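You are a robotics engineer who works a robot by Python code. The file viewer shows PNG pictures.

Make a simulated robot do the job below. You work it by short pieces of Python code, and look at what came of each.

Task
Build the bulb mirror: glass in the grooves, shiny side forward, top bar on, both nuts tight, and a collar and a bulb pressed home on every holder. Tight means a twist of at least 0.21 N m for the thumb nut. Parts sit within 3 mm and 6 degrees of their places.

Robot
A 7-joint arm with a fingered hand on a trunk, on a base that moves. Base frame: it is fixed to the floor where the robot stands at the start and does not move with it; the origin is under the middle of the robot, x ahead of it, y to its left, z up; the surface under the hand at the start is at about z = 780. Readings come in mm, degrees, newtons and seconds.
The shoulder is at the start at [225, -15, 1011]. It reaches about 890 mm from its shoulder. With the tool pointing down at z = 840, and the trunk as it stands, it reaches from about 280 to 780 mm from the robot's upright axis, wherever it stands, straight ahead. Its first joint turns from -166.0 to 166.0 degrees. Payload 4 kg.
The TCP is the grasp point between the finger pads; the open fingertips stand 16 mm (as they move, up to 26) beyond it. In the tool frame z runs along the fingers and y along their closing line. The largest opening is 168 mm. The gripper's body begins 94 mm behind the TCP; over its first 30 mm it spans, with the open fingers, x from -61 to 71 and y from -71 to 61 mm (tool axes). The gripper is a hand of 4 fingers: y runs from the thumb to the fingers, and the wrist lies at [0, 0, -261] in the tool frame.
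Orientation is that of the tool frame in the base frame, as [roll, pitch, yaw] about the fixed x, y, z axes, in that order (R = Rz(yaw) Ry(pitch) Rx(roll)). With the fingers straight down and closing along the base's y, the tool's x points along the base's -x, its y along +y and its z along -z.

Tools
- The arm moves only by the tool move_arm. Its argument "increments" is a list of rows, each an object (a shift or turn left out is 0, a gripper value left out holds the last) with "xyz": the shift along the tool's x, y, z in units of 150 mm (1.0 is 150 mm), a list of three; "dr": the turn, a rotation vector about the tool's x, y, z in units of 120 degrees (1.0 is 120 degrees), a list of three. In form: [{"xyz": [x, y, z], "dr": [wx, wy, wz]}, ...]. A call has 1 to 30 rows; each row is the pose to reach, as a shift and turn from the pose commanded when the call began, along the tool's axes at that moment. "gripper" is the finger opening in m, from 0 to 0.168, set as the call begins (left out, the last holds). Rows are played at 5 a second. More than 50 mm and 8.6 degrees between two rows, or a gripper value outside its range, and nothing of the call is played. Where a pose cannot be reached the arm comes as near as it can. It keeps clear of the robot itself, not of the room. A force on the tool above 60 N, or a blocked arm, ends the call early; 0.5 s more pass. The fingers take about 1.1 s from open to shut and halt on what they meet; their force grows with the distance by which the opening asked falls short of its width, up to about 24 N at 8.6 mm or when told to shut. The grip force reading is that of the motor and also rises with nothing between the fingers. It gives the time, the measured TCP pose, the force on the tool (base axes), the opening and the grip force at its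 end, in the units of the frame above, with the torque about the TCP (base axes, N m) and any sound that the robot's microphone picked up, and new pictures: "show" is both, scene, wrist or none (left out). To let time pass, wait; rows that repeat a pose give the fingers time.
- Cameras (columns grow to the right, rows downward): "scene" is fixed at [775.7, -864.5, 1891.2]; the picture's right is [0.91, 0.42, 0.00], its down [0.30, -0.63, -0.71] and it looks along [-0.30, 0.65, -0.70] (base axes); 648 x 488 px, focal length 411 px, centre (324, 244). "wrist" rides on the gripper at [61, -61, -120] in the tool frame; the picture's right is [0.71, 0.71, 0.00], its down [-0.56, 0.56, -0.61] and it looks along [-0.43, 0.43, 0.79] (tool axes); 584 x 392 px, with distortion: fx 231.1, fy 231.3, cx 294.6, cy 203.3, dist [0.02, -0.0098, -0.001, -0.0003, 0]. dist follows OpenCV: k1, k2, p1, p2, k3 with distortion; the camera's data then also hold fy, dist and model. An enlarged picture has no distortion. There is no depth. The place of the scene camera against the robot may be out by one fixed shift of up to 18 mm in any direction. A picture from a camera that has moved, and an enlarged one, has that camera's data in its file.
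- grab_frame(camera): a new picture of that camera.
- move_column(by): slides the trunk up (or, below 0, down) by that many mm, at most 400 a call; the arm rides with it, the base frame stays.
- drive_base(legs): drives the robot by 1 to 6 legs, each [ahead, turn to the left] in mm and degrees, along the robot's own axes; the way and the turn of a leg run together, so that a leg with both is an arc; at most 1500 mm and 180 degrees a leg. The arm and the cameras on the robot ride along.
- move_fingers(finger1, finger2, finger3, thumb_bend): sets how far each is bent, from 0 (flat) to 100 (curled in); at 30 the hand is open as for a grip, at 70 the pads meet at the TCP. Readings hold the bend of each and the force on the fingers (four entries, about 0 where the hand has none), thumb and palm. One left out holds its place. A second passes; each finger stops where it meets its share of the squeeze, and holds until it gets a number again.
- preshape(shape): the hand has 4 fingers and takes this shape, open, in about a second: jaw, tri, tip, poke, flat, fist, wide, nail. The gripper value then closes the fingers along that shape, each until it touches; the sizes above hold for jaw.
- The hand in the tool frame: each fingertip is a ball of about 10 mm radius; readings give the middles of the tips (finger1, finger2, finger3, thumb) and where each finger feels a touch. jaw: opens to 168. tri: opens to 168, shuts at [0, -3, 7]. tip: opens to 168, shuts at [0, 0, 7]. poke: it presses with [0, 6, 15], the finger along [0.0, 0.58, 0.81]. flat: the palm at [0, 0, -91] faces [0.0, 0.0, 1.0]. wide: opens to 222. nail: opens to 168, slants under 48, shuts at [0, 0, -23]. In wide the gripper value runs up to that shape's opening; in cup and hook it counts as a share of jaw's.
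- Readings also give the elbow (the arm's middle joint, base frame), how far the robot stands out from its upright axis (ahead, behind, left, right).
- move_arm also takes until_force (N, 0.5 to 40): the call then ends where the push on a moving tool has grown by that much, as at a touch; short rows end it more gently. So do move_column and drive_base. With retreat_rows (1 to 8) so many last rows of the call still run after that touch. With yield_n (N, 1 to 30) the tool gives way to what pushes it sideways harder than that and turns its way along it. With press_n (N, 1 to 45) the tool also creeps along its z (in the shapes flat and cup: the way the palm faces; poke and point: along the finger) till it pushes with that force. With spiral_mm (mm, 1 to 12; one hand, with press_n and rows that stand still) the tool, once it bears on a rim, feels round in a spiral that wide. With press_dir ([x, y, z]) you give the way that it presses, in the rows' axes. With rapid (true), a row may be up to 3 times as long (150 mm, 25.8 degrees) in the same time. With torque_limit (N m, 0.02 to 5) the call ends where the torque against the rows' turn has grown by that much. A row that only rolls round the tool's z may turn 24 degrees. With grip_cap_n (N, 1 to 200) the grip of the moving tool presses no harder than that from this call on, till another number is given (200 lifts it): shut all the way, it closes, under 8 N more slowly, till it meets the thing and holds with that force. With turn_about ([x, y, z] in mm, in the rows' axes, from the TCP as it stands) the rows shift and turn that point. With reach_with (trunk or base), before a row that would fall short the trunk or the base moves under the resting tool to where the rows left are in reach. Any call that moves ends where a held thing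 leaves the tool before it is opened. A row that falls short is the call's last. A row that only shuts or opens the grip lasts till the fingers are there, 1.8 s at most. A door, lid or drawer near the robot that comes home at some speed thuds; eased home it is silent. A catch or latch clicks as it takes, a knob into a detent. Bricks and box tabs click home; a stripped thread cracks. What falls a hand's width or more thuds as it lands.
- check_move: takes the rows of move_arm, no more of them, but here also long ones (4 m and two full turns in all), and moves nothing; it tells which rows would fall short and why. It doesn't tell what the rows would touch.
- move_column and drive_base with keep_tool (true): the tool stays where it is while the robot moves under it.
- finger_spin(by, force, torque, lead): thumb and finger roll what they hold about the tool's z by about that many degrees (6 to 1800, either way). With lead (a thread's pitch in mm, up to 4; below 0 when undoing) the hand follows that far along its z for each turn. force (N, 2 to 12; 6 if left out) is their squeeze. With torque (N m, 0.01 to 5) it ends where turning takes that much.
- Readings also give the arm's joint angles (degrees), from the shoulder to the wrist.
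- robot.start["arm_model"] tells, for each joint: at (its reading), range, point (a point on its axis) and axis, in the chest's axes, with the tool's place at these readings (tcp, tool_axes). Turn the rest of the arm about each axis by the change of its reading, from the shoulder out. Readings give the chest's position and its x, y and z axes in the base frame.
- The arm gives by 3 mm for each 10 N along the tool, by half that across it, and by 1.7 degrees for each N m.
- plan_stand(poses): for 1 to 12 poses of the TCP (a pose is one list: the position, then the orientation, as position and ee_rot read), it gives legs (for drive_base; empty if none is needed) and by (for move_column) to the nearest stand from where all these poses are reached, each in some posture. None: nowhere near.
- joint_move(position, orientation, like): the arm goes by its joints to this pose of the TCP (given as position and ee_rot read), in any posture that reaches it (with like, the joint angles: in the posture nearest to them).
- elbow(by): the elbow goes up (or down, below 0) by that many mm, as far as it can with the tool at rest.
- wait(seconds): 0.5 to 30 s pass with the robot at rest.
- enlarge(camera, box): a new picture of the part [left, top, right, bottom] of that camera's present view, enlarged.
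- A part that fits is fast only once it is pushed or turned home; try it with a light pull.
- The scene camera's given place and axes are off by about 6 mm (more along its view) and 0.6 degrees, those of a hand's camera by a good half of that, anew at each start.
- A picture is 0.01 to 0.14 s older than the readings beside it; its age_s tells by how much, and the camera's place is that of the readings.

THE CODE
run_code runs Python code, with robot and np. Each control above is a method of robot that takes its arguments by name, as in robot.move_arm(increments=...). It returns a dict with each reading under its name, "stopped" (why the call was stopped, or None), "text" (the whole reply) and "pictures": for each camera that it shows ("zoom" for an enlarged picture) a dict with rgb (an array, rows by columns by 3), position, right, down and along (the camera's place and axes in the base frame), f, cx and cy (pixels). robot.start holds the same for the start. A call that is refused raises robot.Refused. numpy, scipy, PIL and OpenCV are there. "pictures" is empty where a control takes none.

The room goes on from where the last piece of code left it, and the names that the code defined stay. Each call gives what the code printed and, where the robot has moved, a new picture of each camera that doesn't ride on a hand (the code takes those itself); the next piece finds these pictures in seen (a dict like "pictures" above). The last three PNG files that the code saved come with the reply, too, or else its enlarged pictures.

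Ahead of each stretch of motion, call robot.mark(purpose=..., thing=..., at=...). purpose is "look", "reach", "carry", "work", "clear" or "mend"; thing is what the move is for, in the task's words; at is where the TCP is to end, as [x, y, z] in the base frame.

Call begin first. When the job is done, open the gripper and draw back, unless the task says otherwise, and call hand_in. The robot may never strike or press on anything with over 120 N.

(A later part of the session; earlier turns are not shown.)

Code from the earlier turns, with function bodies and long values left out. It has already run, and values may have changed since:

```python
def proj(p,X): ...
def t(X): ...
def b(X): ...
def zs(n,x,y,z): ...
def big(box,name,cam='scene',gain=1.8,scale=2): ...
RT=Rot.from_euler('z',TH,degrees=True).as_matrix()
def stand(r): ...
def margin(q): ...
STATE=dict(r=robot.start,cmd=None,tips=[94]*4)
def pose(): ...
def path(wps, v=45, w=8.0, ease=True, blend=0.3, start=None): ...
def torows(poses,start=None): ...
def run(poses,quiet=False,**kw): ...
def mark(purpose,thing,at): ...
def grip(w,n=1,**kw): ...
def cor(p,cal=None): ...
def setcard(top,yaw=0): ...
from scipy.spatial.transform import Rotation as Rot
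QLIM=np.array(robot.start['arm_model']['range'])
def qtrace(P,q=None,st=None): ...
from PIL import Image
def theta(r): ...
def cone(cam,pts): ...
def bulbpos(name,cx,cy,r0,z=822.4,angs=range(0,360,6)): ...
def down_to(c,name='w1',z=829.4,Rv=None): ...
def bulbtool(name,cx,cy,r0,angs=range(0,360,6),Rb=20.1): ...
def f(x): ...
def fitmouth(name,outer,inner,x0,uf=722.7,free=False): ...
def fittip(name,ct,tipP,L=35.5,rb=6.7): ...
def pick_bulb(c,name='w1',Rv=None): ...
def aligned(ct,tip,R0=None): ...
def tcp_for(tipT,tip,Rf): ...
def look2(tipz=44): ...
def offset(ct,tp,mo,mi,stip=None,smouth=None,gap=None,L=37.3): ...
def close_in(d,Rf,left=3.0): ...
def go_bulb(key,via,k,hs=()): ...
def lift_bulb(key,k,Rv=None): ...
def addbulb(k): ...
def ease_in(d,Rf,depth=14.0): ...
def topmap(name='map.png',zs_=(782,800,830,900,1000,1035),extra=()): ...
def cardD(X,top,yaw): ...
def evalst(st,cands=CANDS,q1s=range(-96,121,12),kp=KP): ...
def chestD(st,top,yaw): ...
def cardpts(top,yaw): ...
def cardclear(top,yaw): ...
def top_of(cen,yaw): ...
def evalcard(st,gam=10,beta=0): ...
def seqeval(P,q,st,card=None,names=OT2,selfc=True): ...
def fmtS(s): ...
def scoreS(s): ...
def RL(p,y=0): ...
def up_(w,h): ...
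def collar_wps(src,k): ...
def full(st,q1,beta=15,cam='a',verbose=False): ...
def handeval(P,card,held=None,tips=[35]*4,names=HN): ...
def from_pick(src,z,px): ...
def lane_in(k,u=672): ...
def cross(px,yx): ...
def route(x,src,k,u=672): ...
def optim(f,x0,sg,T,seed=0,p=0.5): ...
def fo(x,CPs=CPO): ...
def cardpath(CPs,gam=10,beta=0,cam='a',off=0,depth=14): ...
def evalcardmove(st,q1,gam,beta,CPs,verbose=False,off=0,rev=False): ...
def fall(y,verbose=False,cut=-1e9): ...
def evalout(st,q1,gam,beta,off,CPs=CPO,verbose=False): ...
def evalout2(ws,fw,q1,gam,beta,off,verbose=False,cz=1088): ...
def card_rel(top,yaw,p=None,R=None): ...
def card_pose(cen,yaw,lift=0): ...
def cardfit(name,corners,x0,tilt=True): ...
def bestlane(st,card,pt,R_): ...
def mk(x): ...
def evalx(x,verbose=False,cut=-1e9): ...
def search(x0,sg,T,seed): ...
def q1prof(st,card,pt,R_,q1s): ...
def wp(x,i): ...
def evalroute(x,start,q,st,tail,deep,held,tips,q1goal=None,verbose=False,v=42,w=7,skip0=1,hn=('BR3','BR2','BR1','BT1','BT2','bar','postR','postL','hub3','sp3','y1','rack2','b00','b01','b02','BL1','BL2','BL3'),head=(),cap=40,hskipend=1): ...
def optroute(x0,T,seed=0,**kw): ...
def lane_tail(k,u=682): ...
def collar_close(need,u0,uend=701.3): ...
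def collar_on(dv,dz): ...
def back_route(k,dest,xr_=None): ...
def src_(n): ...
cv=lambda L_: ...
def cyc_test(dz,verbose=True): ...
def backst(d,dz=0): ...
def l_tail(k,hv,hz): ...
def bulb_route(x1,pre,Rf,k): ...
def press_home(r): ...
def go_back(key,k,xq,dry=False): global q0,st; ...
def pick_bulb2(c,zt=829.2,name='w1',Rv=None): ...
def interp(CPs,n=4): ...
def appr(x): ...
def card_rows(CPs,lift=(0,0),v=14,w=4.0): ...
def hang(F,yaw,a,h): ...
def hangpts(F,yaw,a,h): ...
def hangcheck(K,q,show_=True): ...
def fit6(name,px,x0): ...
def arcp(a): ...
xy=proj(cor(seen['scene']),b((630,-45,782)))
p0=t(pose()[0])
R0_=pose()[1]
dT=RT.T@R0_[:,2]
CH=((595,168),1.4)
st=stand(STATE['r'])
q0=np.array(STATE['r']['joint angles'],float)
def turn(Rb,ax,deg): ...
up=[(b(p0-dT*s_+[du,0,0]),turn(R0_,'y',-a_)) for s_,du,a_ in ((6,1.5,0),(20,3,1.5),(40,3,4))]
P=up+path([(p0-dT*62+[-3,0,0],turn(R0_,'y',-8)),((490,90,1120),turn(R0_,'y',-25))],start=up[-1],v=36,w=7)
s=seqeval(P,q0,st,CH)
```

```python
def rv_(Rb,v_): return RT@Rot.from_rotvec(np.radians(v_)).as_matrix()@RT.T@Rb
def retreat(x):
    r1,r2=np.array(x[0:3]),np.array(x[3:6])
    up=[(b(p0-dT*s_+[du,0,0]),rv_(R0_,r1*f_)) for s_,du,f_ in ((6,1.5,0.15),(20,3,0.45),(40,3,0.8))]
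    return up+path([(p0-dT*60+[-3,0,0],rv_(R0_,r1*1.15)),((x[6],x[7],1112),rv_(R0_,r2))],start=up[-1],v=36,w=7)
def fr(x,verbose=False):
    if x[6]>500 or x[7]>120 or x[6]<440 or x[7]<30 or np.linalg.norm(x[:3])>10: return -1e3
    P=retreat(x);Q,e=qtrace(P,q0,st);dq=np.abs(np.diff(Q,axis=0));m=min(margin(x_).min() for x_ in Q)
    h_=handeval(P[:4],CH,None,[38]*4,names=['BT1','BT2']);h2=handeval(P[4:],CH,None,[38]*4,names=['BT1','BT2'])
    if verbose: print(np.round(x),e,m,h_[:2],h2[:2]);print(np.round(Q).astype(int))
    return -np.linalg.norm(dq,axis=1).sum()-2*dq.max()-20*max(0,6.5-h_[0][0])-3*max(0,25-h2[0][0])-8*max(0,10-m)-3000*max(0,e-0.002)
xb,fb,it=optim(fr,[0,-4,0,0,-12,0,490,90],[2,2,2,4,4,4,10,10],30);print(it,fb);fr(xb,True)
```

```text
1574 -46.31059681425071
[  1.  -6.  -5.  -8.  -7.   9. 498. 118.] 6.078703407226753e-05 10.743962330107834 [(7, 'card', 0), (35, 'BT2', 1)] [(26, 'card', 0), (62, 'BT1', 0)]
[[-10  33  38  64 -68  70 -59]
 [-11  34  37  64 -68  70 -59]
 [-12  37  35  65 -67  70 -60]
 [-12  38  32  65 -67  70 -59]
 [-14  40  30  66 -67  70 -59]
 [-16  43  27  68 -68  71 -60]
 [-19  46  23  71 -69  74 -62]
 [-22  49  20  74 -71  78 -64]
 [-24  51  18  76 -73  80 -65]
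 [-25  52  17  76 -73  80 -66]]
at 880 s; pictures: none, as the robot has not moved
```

```python
xb2=np.array(xb);xb2[3:8]=[-7,-8,7,485,108];fr(xb2,True)
x_=xb2 if fr(xb2)>-75 else xb
P=retreat(x_)
mark('clear','card that was moved aside',t(P[-1][0]))
r=grip(0.056,n=1);STATE['tips']=[38]*4
print(r.get('heard'))
if not r['stopped'] and r['width']>50:
    r=run(P);print(r.get('heard'))
    big([335,115,475,265],'s4',gain=1.7)
```

```text
[  1.  -6.  -5.  -7.  -8.   7. 485. 108.] 0.00010730923873304429 15.246338323170676 [(7, 'card', 0), (35, 'BT2', 1)] [(26, 'card', 0), (65, 'BT1', 0)]
[[-10  33  38  64 -68  70 -59]
 [-11  34  37  64 -68  70 -59]
 [-12  37  35  65 -67  70 -60]
 [-12  38  32  65 -67  70 -59]
 [-14  41  29  66 -67  70 -59]
 [-18  46  26  69 -67  71 -62]
 [-23  52  22  73 -68  74 -65]
 [-29  59  19  76 -68  77 -69]
 [-32  63  17  78 -69  79 -72]
 [-34  65  16  79 -69  80 -73]]
t=882.7 stop: None | tcp [ 583.21  160.52 1036.1 ] z [-0.107, 0.304, -0.947] y [-0.704, 0.649, 0.288] | F [-0.14  1.02 -0.2 ] T [0.01, -0.0, -0.02] | w 56.0 gf 0.1 [0.0, 0.0, 0.3, 0.0, 0.0, 0.0] | q [-11, 34, 37, 64, -68, 70, -61] cz 1108.4
    mean force : [0.61, 0.26, 0.72]
    joints allow a turn about the tool's z of : [240.0, -120.0]
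    stops so far : 1
    fingertips [[37.8, -0.4, 6.6], [0.0, 38.0, 7.1], [-37.8, -0.7, 7.4], [0.1, -36.4, 7.6]]
None
t=885.7 stop: None | tcp [ 486.45  110.51 1108.4 ] z [-0.011, 0.175, -0.984] y [-0.793, 0.598, 0.116] | F [-0.04  0.45  0.8 ] T [-0.01, -0.02, 0.02] | w 56.0 gf 0.1 [0.0, 0.1, 0.0, 0.0, 0.0, 0.0] | q [-36, 67, 16, 79, -65, 79, -76] cz 1108.4
    joints allow a turn about the tool's z of : [260.0, -110.0]
    stops so far : 1
None
at 886 s; pictures: scene, s4.png
```

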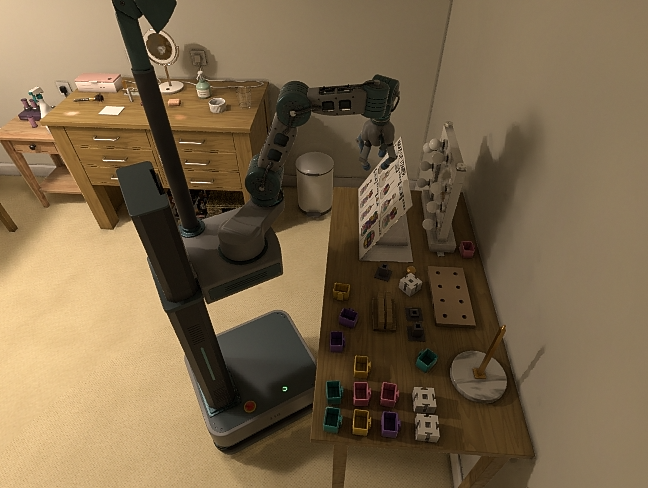

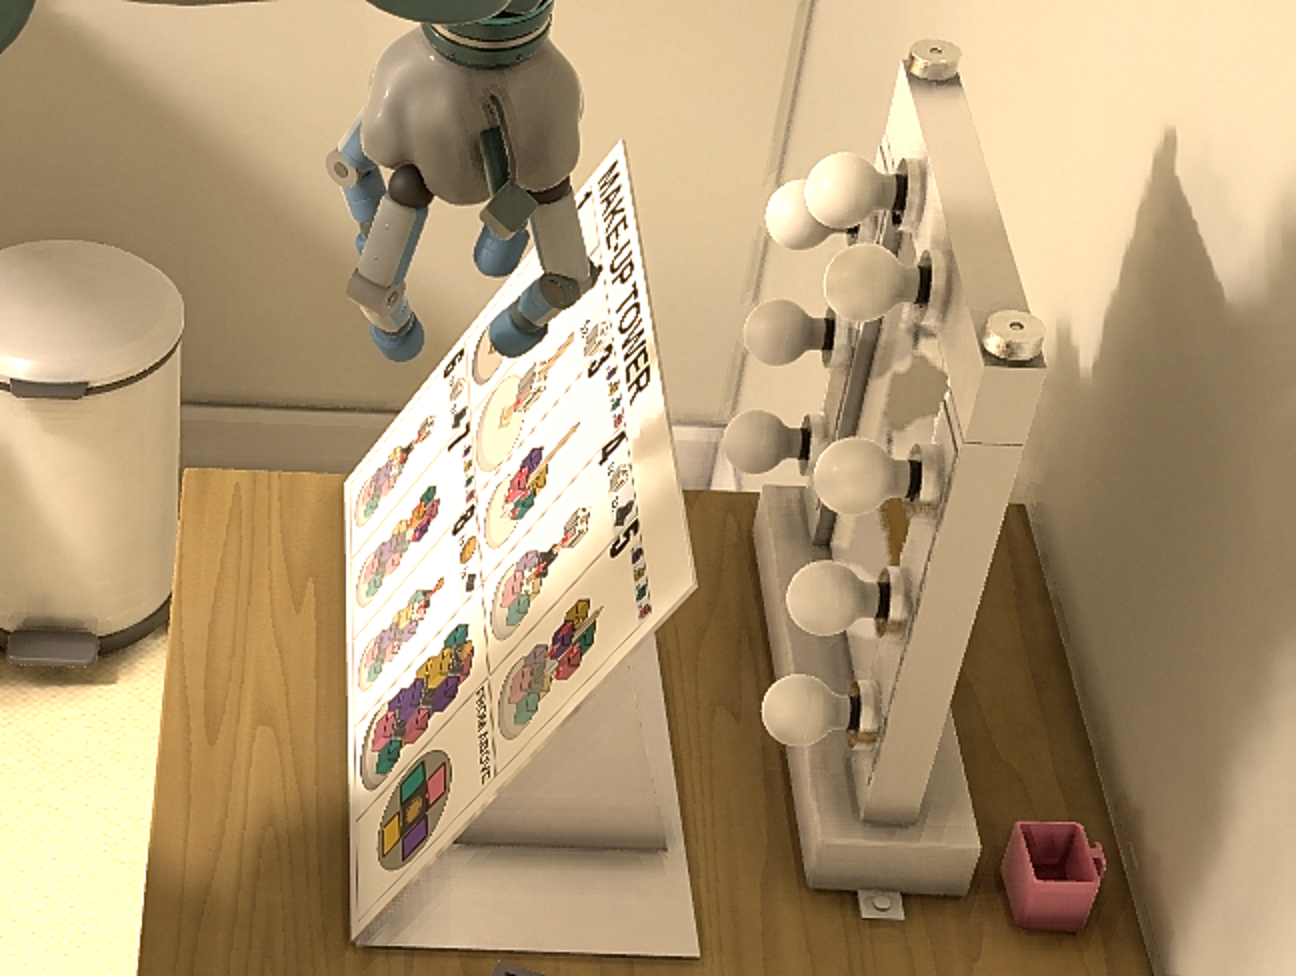

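```python
big([410,115,475,185],'f1',gain=1.35)
big([410,180,475,250],'f2',gain=1.5)
a=np.asarray(robot.start['pictures']['scene']['rgb']);c_=np.asarray(robot.grab_frame(camera='scene')['pictures']['scene']['rgb'])
im=np.hstack([a[100:470,290:550],c_[100:470,290:550]]).astype(float)
Image.fromarray((255*np.clip(im*1.7/255,0,1)**0.85).astype(np.uint8)).resize((1560,1110),Image.BICUBIC).save('cmp.png')
print([np.round(zs('s4',*p,z),1).tolist() for p,z in (((696,586),1042),((622,140),1042),((699,955),782),((352,945),781))])
```

```text
[[606.7, -44.2, 1042.0], [597.2, 375.9, 1042.0], [645.9, -43.9, 782.0], [454.6, -48.0, 781.0]]
at 886 s; pictures: f1.png, f2.png, cmp.png
```

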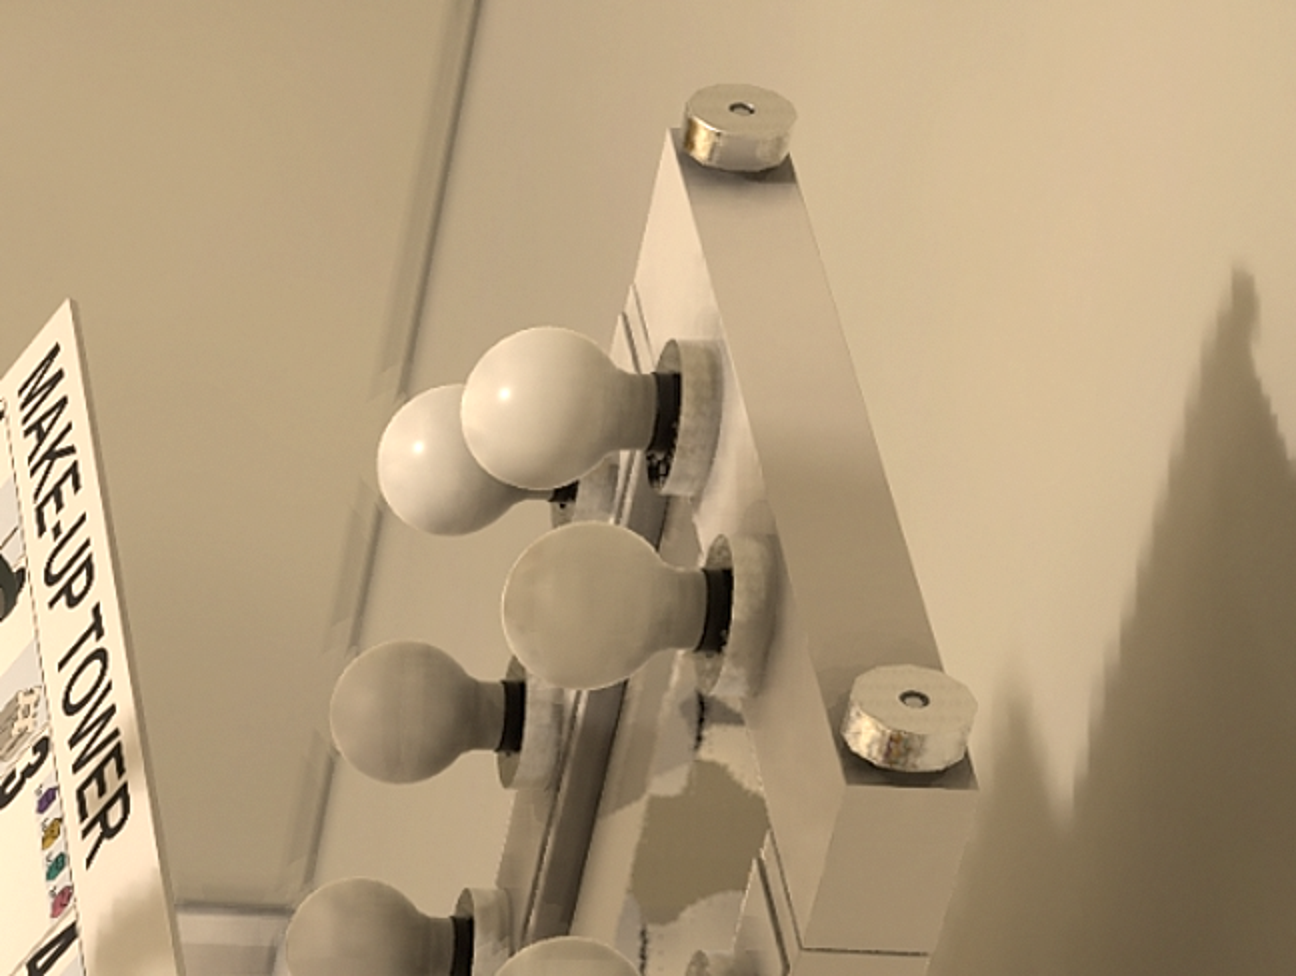

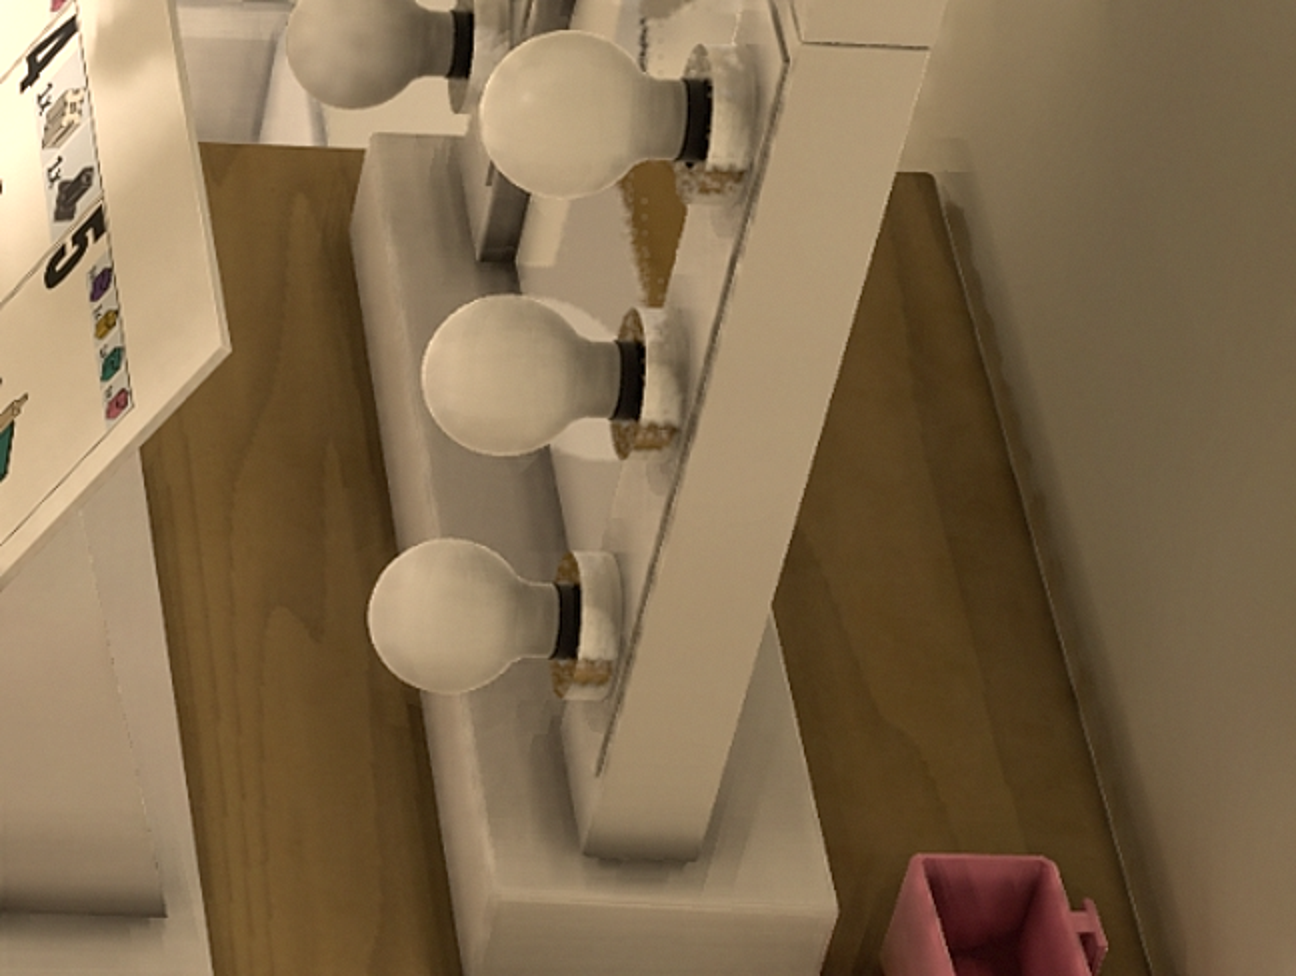

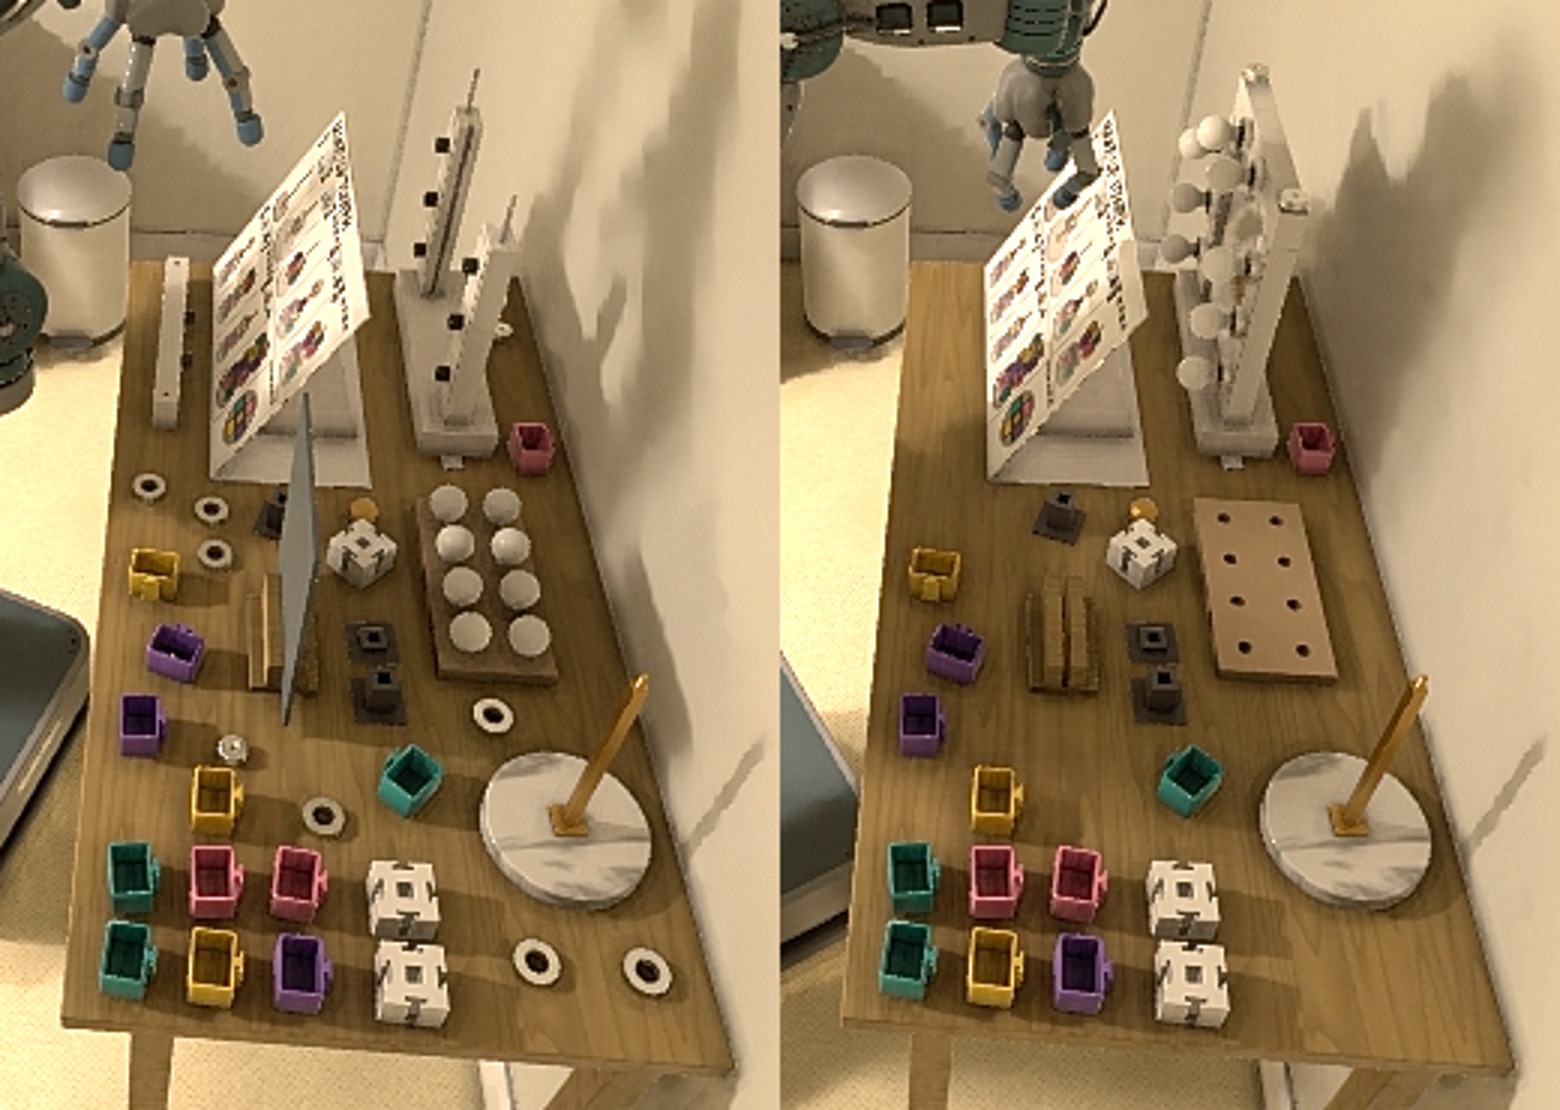

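Request:
hand_in()

```text
Handed in.
```

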